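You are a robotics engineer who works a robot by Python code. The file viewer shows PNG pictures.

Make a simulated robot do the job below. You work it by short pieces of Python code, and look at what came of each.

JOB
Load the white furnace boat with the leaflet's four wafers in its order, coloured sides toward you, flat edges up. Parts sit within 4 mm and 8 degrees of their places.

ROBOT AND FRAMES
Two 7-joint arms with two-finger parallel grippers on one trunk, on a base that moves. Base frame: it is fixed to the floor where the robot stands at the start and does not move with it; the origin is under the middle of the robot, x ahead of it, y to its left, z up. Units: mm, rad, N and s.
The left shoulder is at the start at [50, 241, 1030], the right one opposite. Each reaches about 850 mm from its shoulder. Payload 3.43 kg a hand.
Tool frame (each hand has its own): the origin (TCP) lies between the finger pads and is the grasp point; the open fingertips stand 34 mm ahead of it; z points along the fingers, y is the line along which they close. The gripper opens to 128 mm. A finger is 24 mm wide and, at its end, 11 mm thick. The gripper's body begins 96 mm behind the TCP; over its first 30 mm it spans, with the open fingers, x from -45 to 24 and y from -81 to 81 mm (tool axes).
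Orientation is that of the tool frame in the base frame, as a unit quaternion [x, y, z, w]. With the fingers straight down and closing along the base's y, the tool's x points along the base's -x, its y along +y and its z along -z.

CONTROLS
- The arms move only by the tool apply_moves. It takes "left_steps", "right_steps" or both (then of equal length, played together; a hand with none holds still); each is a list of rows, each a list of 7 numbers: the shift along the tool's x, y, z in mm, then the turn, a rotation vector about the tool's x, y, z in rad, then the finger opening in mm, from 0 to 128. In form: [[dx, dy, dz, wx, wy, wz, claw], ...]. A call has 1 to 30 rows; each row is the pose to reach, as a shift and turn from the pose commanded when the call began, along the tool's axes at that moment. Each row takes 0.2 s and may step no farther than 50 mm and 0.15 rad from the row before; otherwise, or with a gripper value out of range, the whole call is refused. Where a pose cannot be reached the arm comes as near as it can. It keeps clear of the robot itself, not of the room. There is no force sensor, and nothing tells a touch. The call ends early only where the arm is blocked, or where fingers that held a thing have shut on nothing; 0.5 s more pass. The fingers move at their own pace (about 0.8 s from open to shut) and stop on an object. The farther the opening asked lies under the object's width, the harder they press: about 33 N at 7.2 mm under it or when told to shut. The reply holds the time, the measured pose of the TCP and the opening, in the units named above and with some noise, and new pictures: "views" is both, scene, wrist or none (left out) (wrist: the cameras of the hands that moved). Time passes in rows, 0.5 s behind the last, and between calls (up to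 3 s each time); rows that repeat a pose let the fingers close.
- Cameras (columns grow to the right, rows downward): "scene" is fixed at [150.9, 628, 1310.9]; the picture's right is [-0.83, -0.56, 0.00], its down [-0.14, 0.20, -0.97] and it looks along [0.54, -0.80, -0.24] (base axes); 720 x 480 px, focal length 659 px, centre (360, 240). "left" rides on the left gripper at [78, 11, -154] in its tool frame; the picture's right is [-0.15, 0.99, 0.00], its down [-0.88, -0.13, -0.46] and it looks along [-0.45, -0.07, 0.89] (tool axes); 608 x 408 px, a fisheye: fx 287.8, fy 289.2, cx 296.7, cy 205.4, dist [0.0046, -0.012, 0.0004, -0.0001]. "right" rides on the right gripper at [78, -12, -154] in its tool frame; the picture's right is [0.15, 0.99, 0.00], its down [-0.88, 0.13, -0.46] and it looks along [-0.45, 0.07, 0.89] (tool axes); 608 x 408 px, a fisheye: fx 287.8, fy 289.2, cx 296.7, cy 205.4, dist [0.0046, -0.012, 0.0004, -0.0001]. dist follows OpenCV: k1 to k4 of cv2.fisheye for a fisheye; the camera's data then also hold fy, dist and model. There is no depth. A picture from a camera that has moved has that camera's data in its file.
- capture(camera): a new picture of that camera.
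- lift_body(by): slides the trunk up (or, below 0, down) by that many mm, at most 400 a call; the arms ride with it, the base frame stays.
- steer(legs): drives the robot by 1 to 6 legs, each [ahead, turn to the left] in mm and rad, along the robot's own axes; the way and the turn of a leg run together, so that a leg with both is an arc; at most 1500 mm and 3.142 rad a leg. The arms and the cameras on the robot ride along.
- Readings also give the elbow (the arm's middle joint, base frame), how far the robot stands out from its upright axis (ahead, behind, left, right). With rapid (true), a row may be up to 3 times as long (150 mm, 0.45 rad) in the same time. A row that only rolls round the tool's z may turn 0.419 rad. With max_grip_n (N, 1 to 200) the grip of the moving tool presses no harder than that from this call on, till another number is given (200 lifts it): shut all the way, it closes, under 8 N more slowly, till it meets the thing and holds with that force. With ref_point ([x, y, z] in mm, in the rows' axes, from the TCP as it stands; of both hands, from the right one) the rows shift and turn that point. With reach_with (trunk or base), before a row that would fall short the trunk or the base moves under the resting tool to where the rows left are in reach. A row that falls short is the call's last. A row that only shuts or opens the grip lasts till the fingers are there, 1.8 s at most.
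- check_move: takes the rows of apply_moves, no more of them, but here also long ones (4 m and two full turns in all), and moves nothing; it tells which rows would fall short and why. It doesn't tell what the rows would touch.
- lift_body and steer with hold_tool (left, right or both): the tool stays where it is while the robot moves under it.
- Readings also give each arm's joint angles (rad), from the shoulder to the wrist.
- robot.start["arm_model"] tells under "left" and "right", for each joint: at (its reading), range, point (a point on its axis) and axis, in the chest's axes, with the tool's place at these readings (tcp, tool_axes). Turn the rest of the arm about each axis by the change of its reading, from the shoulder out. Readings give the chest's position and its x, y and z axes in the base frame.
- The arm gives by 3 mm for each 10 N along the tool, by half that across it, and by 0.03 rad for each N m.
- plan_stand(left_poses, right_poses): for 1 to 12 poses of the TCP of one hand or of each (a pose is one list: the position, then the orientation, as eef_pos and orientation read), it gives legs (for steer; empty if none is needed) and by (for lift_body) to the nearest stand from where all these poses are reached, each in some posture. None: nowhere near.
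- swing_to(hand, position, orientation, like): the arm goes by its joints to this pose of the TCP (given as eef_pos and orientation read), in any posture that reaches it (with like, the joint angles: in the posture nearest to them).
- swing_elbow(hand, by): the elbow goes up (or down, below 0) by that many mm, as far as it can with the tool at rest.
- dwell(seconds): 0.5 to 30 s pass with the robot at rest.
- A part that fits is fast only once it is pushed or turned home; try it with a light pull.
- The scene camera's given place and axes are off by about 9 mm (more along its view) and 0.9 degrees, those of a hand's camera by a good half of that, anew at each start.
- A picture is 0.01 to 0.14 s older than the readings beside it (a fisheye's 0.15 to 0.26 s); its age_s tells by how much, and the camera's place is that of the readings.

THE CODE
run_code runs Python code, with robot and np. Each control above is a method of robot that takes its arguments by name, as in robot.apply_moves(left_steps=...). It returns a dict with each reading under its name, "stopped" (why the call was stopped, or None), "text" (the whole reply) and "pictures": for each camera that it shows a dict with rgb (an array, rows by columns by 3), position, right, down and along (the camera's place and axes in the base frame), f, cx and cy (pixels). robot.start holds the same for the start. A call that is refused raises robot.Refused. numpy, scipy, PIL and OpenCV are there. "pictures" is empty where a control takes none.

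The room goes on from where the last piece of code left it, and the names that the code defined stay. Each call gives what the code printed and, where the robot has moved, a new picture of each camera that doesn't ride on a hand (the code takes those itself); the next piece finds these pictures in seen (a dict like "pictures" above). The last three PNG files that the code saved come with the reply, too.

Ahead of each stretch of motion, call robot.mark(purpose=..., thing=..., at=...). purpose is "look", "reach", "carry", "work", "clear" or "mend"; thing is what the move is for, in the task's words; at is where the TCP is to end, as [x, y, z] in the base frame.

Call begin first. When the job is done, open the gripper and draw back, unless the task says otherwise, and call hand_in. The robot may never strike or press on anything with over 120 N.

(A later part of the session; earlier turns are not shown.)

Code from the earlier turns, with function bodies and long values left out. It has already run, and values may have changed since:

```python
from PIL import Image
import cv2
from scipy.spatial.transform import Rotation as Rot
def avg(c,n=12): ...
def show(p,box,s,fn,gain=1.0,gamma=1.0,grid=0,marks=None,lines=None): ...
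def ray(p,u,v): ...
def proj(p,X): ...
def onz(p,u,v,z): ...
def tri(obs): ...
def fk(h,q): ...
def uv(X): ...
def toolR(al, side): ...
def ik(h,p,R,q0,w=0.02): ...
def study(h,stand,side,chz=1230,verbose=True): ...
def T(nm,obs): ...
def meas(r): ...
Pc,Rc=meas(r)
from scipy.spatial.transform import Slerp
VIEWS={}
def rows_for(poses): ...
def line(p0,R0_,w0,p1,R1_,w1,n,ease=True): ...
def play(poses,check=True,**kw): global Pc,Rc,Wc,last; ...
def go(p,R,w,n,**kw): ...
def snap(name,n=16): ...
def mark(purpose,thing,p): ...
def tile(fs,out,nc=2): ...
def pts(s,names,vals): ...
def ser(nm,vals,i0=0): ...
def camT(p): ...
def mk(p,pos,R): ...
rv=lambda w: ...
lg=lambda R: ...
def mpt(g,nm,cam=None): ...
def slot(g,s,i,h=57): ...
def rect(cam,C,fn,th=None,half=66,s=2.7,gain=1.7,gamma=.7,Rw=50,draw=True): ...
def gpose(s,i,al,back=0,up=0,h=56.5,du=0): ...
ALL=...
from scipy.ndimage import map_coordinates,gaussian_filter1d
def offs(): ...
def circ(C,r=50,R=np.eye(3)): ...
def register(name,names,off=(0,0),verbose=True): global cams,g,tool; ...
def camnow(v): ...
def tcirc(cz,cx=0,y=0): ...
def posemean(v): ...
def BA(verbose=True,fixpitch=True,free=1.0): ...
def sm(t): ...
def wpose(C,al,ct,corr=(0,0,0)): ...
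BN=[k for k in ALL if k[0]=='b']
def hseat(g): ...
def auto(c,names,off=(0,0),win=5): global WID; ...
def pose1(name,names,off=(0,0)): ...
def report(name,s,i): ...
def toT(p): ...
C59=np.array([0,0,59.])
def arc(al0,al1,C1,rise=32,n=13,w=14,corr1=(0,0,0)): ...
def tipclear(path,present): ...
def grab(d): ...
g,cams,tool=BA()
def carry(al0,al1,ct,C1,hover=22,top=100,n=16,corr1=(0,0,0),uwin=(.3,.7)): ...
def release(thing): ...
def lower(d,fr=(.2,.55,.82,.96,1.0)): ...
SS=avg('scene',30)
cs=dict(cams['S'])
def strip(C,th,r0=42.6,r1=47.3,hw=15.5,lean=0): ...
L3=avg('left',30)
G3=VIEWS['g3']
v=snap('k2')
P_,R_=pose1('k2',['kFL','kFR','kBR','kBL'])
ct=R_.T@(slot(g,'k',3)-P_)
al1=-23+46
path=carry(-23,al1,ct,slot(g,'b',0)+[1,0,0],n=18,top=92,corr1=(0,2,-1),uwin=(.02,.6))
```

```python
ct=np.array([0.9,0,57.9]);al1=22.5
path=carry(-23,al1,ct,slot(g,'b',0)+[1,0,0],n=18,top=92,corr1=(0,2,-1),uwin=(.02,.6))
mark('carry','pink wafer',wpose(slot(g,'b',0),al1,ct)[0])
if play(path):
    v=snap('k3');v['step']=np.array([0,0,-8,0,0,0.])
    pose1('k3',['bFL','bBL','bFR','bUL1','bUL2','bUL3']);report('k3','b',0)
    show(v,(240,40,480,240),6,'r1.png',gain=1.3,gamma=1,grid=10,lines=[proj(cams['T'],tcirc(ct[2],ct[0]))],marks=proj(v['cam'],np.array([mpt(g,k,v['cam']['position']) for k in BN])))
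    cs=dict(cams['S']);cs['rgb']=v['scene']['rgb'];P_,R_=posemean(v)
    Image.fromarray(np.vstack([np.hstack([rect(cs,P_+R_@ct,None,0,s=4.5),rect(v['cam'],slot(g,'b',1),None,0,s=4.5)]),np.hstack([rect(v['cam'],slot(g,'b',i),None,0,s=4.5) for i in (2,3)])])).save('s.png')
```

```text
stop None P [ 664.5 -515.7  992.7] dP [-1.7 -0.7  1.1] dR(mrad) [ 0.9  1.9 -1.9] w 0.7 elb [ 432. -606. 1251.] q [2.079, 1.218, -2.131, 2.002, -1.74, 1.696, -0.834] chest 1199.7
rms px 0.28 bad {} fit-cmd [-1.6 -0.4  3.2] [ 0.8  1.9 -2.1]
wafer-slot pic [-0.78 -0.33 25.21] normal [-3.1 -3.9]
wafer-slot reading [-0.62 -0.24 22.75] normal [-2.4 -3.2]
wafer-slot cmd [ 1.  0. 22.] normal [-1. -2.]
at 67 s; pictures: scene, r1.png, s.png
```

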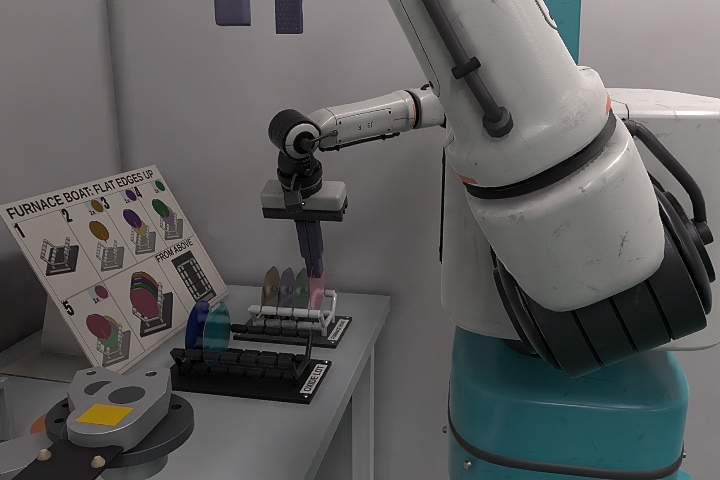

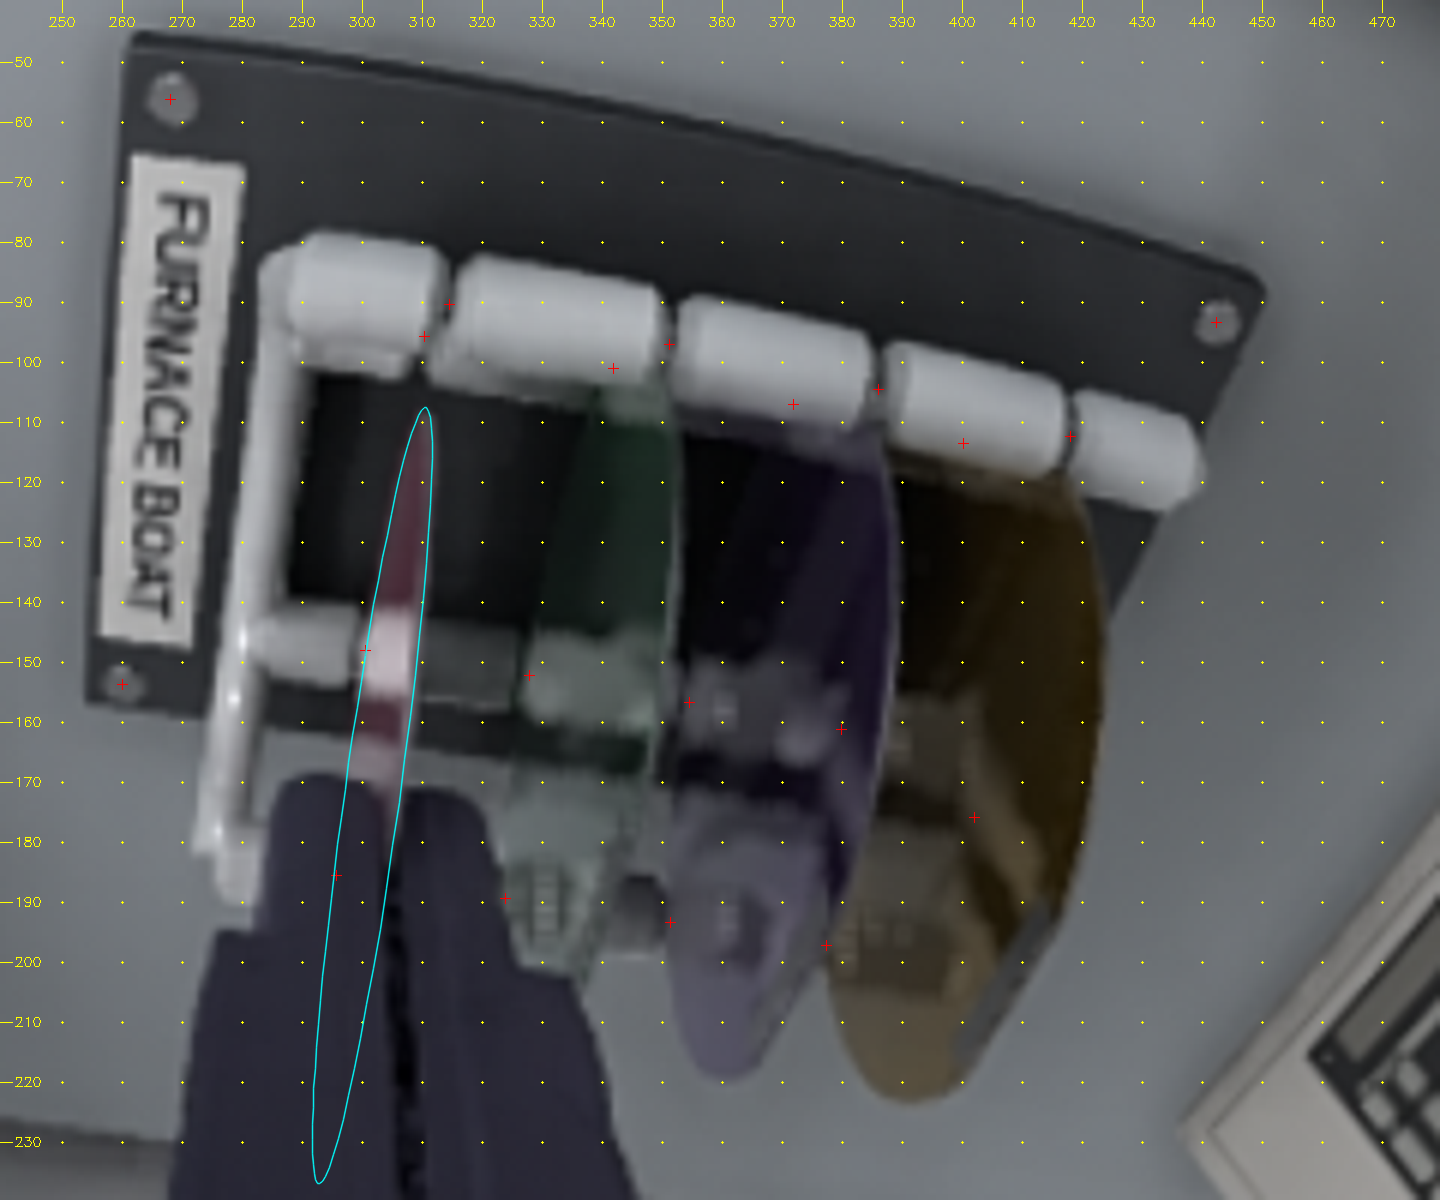

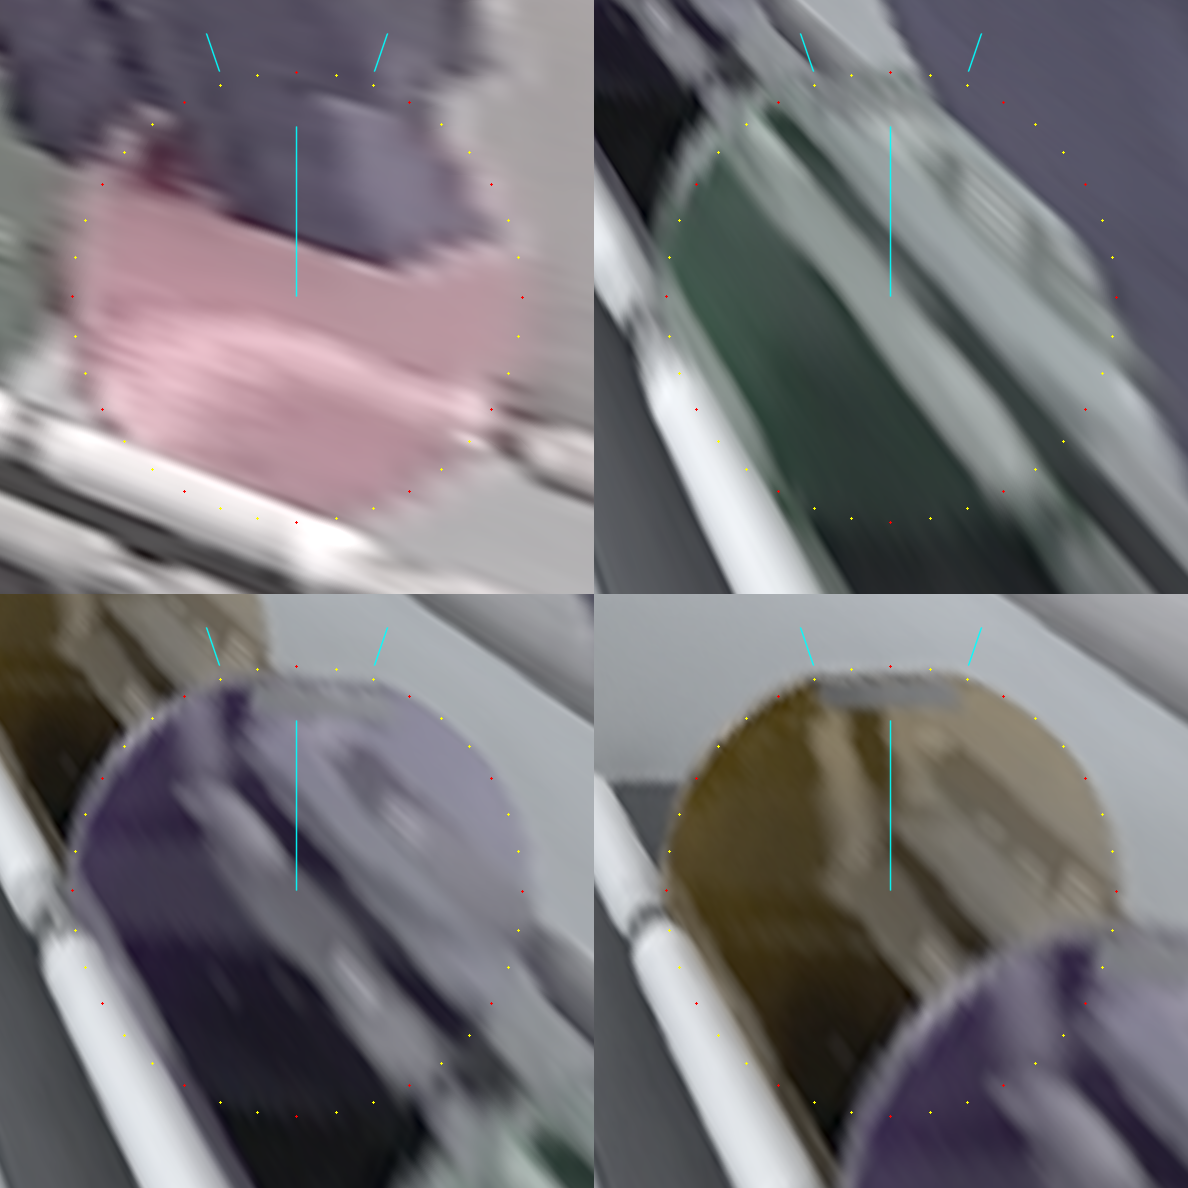

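```python
lower([0.5,0.2,-22.6]);v=snap('k4');v['step']=np.array([0,0,-4,0,0,0.])
pose1('k4',['bFL','bBL','bFR','bUL1','bUL2','bUL3']);report('k4','b',0)
show(v,(230,50,490,260),5.5,'r1.png',gain=1.4,gamma=.9,grid=10,marks=list(v['obs'].values()))
```

```text
stop None P [ 665.2 -514.1  970.2] dP [-1.6  0.7  1.2] dR(mrad) [ 0.9  1.9 -1.9] w 0.7 elb [ 435. -609. 1245.] q [2.026, 1.21, -2.145, 2.0, -1.773, 1.649, -0.81] chest 1199.7
rms px 0.3 bad {} fit-cmd [-1.3  0.5  4.1] [ 1.7  2.7 -2.9]
wafer-slot pic [0.03 0.76 3.42] normal [-3.9 -4.7]
wafer-slot reading [0.86 0.81 1.14] normal [-2.9 -3.5]
wafer-slot cmd [ 1.5  0.2 -0.6] normal [-1. -2.]
at 68 s; pictures: scene, r1.png
```

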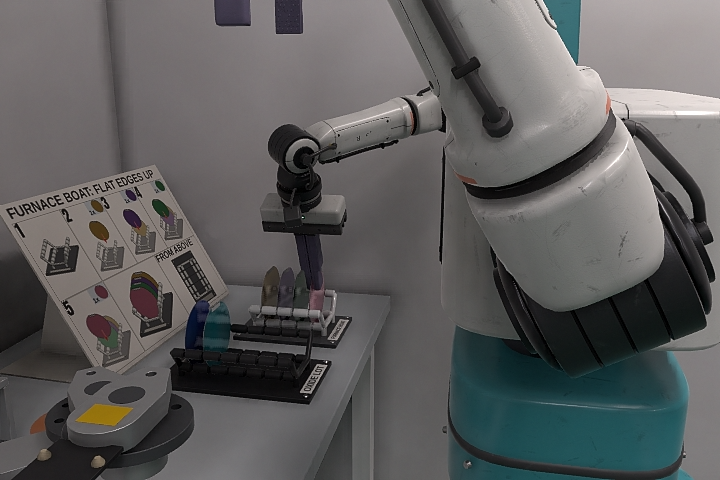

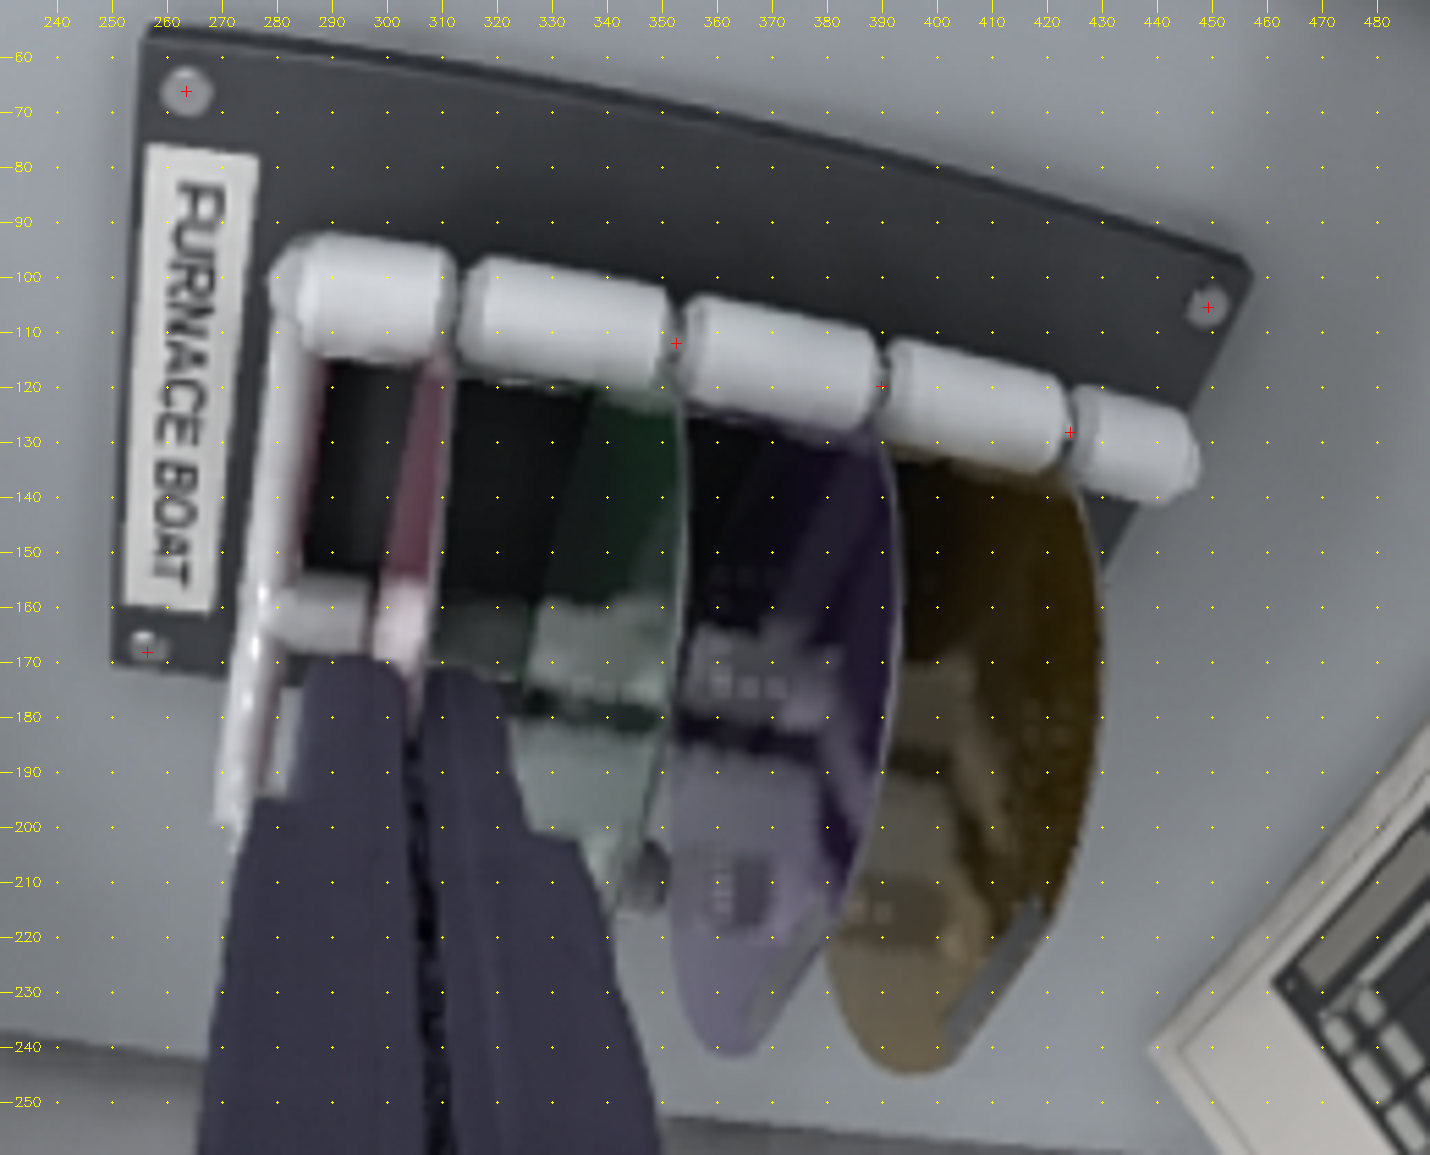

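```python
pe=np.array([545,-495,1050.]);Re=toolR(np.radians(5),1)
mark('clear','pink wafer',pe)
p1=Pc+[0,0,54]
path=[(Pc,Rc,14)]+[(Pc+[0,0,z],Rc,14) for z in (9,32,54)]
sl=Slerp([0,1],Rot.from_matrix([Rc,Re]))
for s,sz,w in [(.1,.55,14),(.32,.85,40),(.58,1,70),(.82,1,100),(.96,1,128),(1,1,128)]:
    path.append((p1+(pe-p1)*[s,s,sz],sl(s).as_matrix(),w))
if play(path):
    v=snap('e',30);v['step']=np.array([8,0,0,0,0,0.])
    pose1('e',['bFL','bBL','bUL0','bUL1','bUL2','bUL3'])
    show(v,(300,20,560,240),5.5,'r1.png',gain=1.4,gamma=.9,marks=list(v['obs'].values()))
    cs=dict(cams['S']);cs['rgb']=avg('scene',24)['rgb']
    Image.fromarray(np.vstack([np.hstack([rect(c_,slot(g,'b',i),None,0,s=3) for i in range(4)]) for c_ in (v['cam'],cs)])).save('s.png')
```

```text
stop None P [ 543.3 -496.5 1050.9] dP [-1.7 -1.5  0.9] dR(mrad) [ 2.4 -6.8 -1.5] w 128.3 elb [ 309. -634. 1184.] q [2.255, 1.693, -1.868, 2.307, -1.442, 1.953, -0.929] chest 1199.7
rms px 0.26 bad {} fit-cmd [-0.2 -2.   0.8] [ 1.5 -5.6 -1.7]
at 71 s; pictures: scene, r1.png, s.png
```

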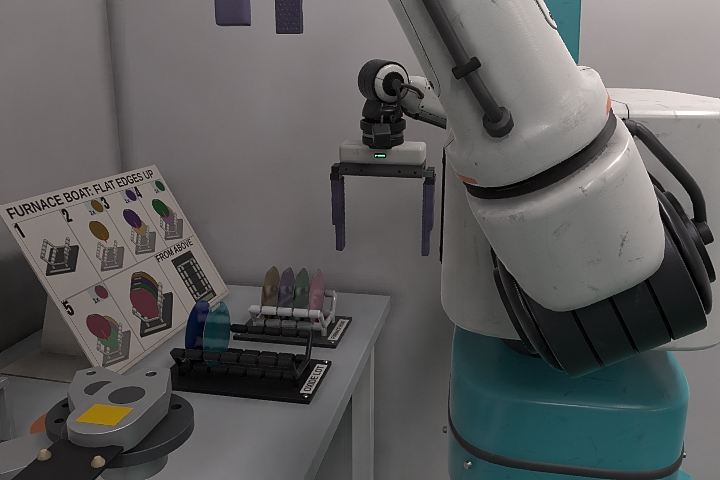

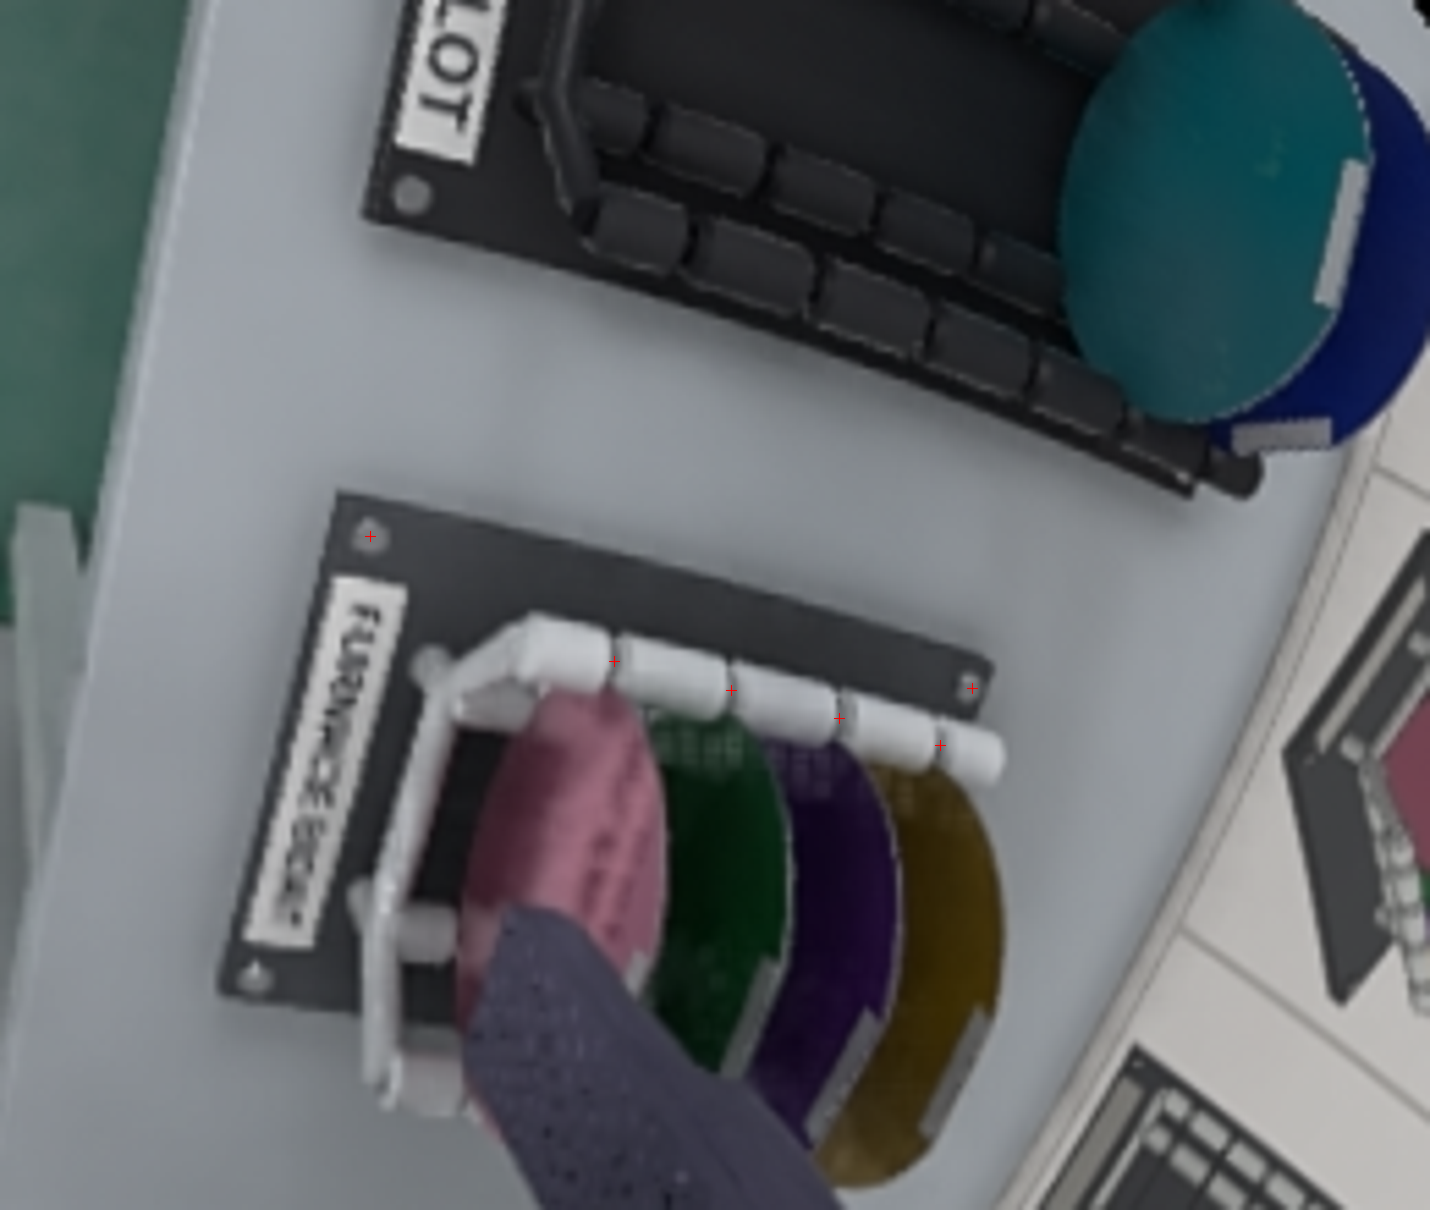

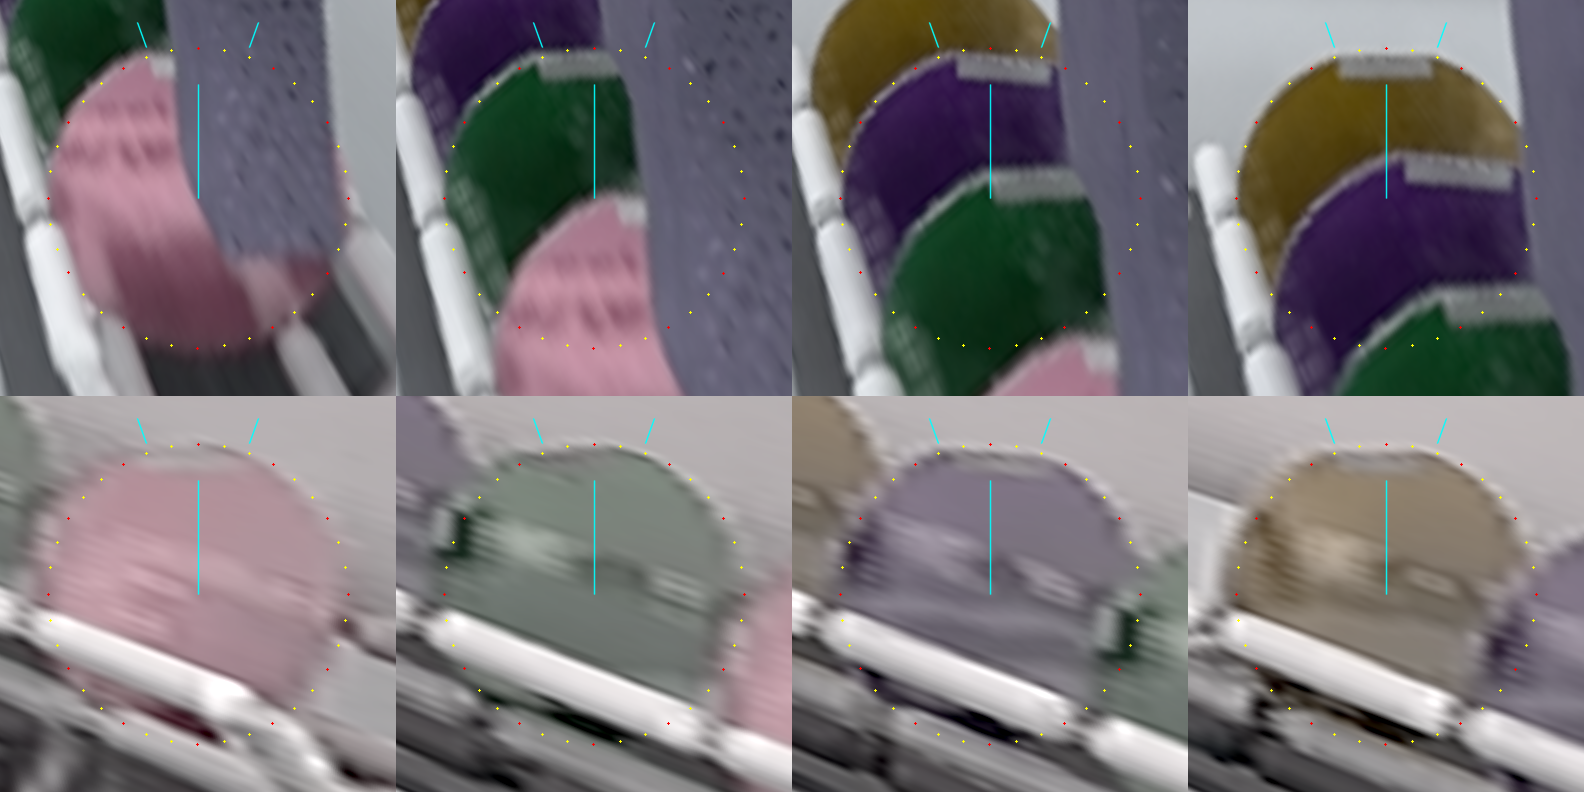

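```python
E=VIEWS['e']
def rtop(cam,C,s=11):
    im=rect(cam,C,None,None,half=56,s=s,gain=1.7,gamma=.8,draw=False);n=im.shape[0]
    for t in range(-40,41,2):
        r=np.radians(t);f=lambda q:(int(round((n-1)/2-q*s*np.sin(r))),int(round((n-1)/2-q*s*np.cos(r))))
        cv2.line(im,f(50),f(52 if t%10==0 else 50.7),(255,255,0),1)
    return im[:int(30*s)]
Image.fromarray(np.vstack([rtop(E['cam'],slot(g,'b',3)),rtop(E['cam'],slot(g,'b',2)),rtop(VIEWS['k4']['cam'],slot(g,'b',2)),rtop(E['cam'],slot(g,'b',1))])).save('s.png')
def edge(cam,C,v0,v1):
    vs=np.arange(v0,v1,.25);zs=np.arange(35,45,.05);out=[]
    a=cam['rgb'].mean(2)
    for y in vs:
        m=proj(cam,C+np.c_[0*zs,0*zs+y,zs]);pr=map_coordinates(a,[m[:,1],m[:,0]],order=3)
        out.append(zs[np.argmax(gaussian_filter1d(pr,10,order=1))])
    k=np.polyfit(vs,out,1);return round(-np.degrees(np.arctan(k[0])),1),round(k[1],1),np.std(out-np.polyval(k,vs)).round(2)
print('gold',edge(E['cam'],slot(g,'b',3),-13,13),'purple',edge(E['cam'],slot(g,'b',2),-17,9),'green',edge(E['cam'],slot(g,'b',1),-6,16))
```

```text
gold (np.float64(1.0), np.float64(40.3), np.float64(0.15)) purple (np.float64(-4.8), np.float64(39.5), np.float64(0.12)) green (np.float64(3.6), np.float64(40.4), np.float64(0.18))
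at 71 s; pictures: s.png
```

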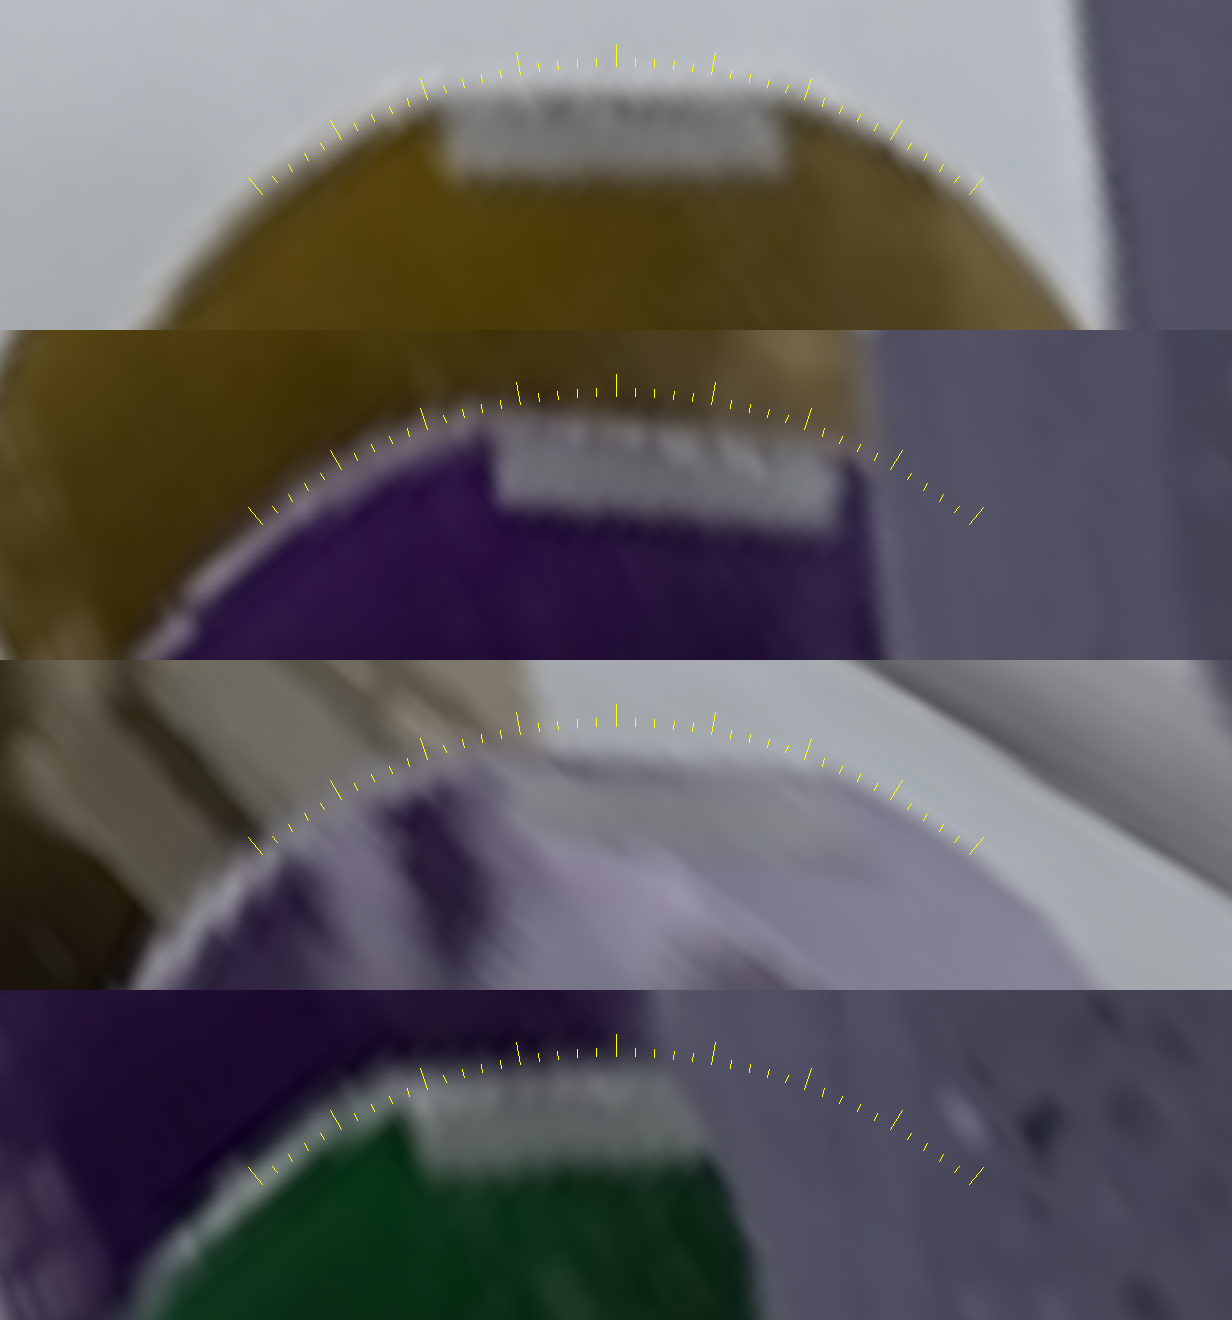

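Request:
hand_in()

```text
Handed in.
```

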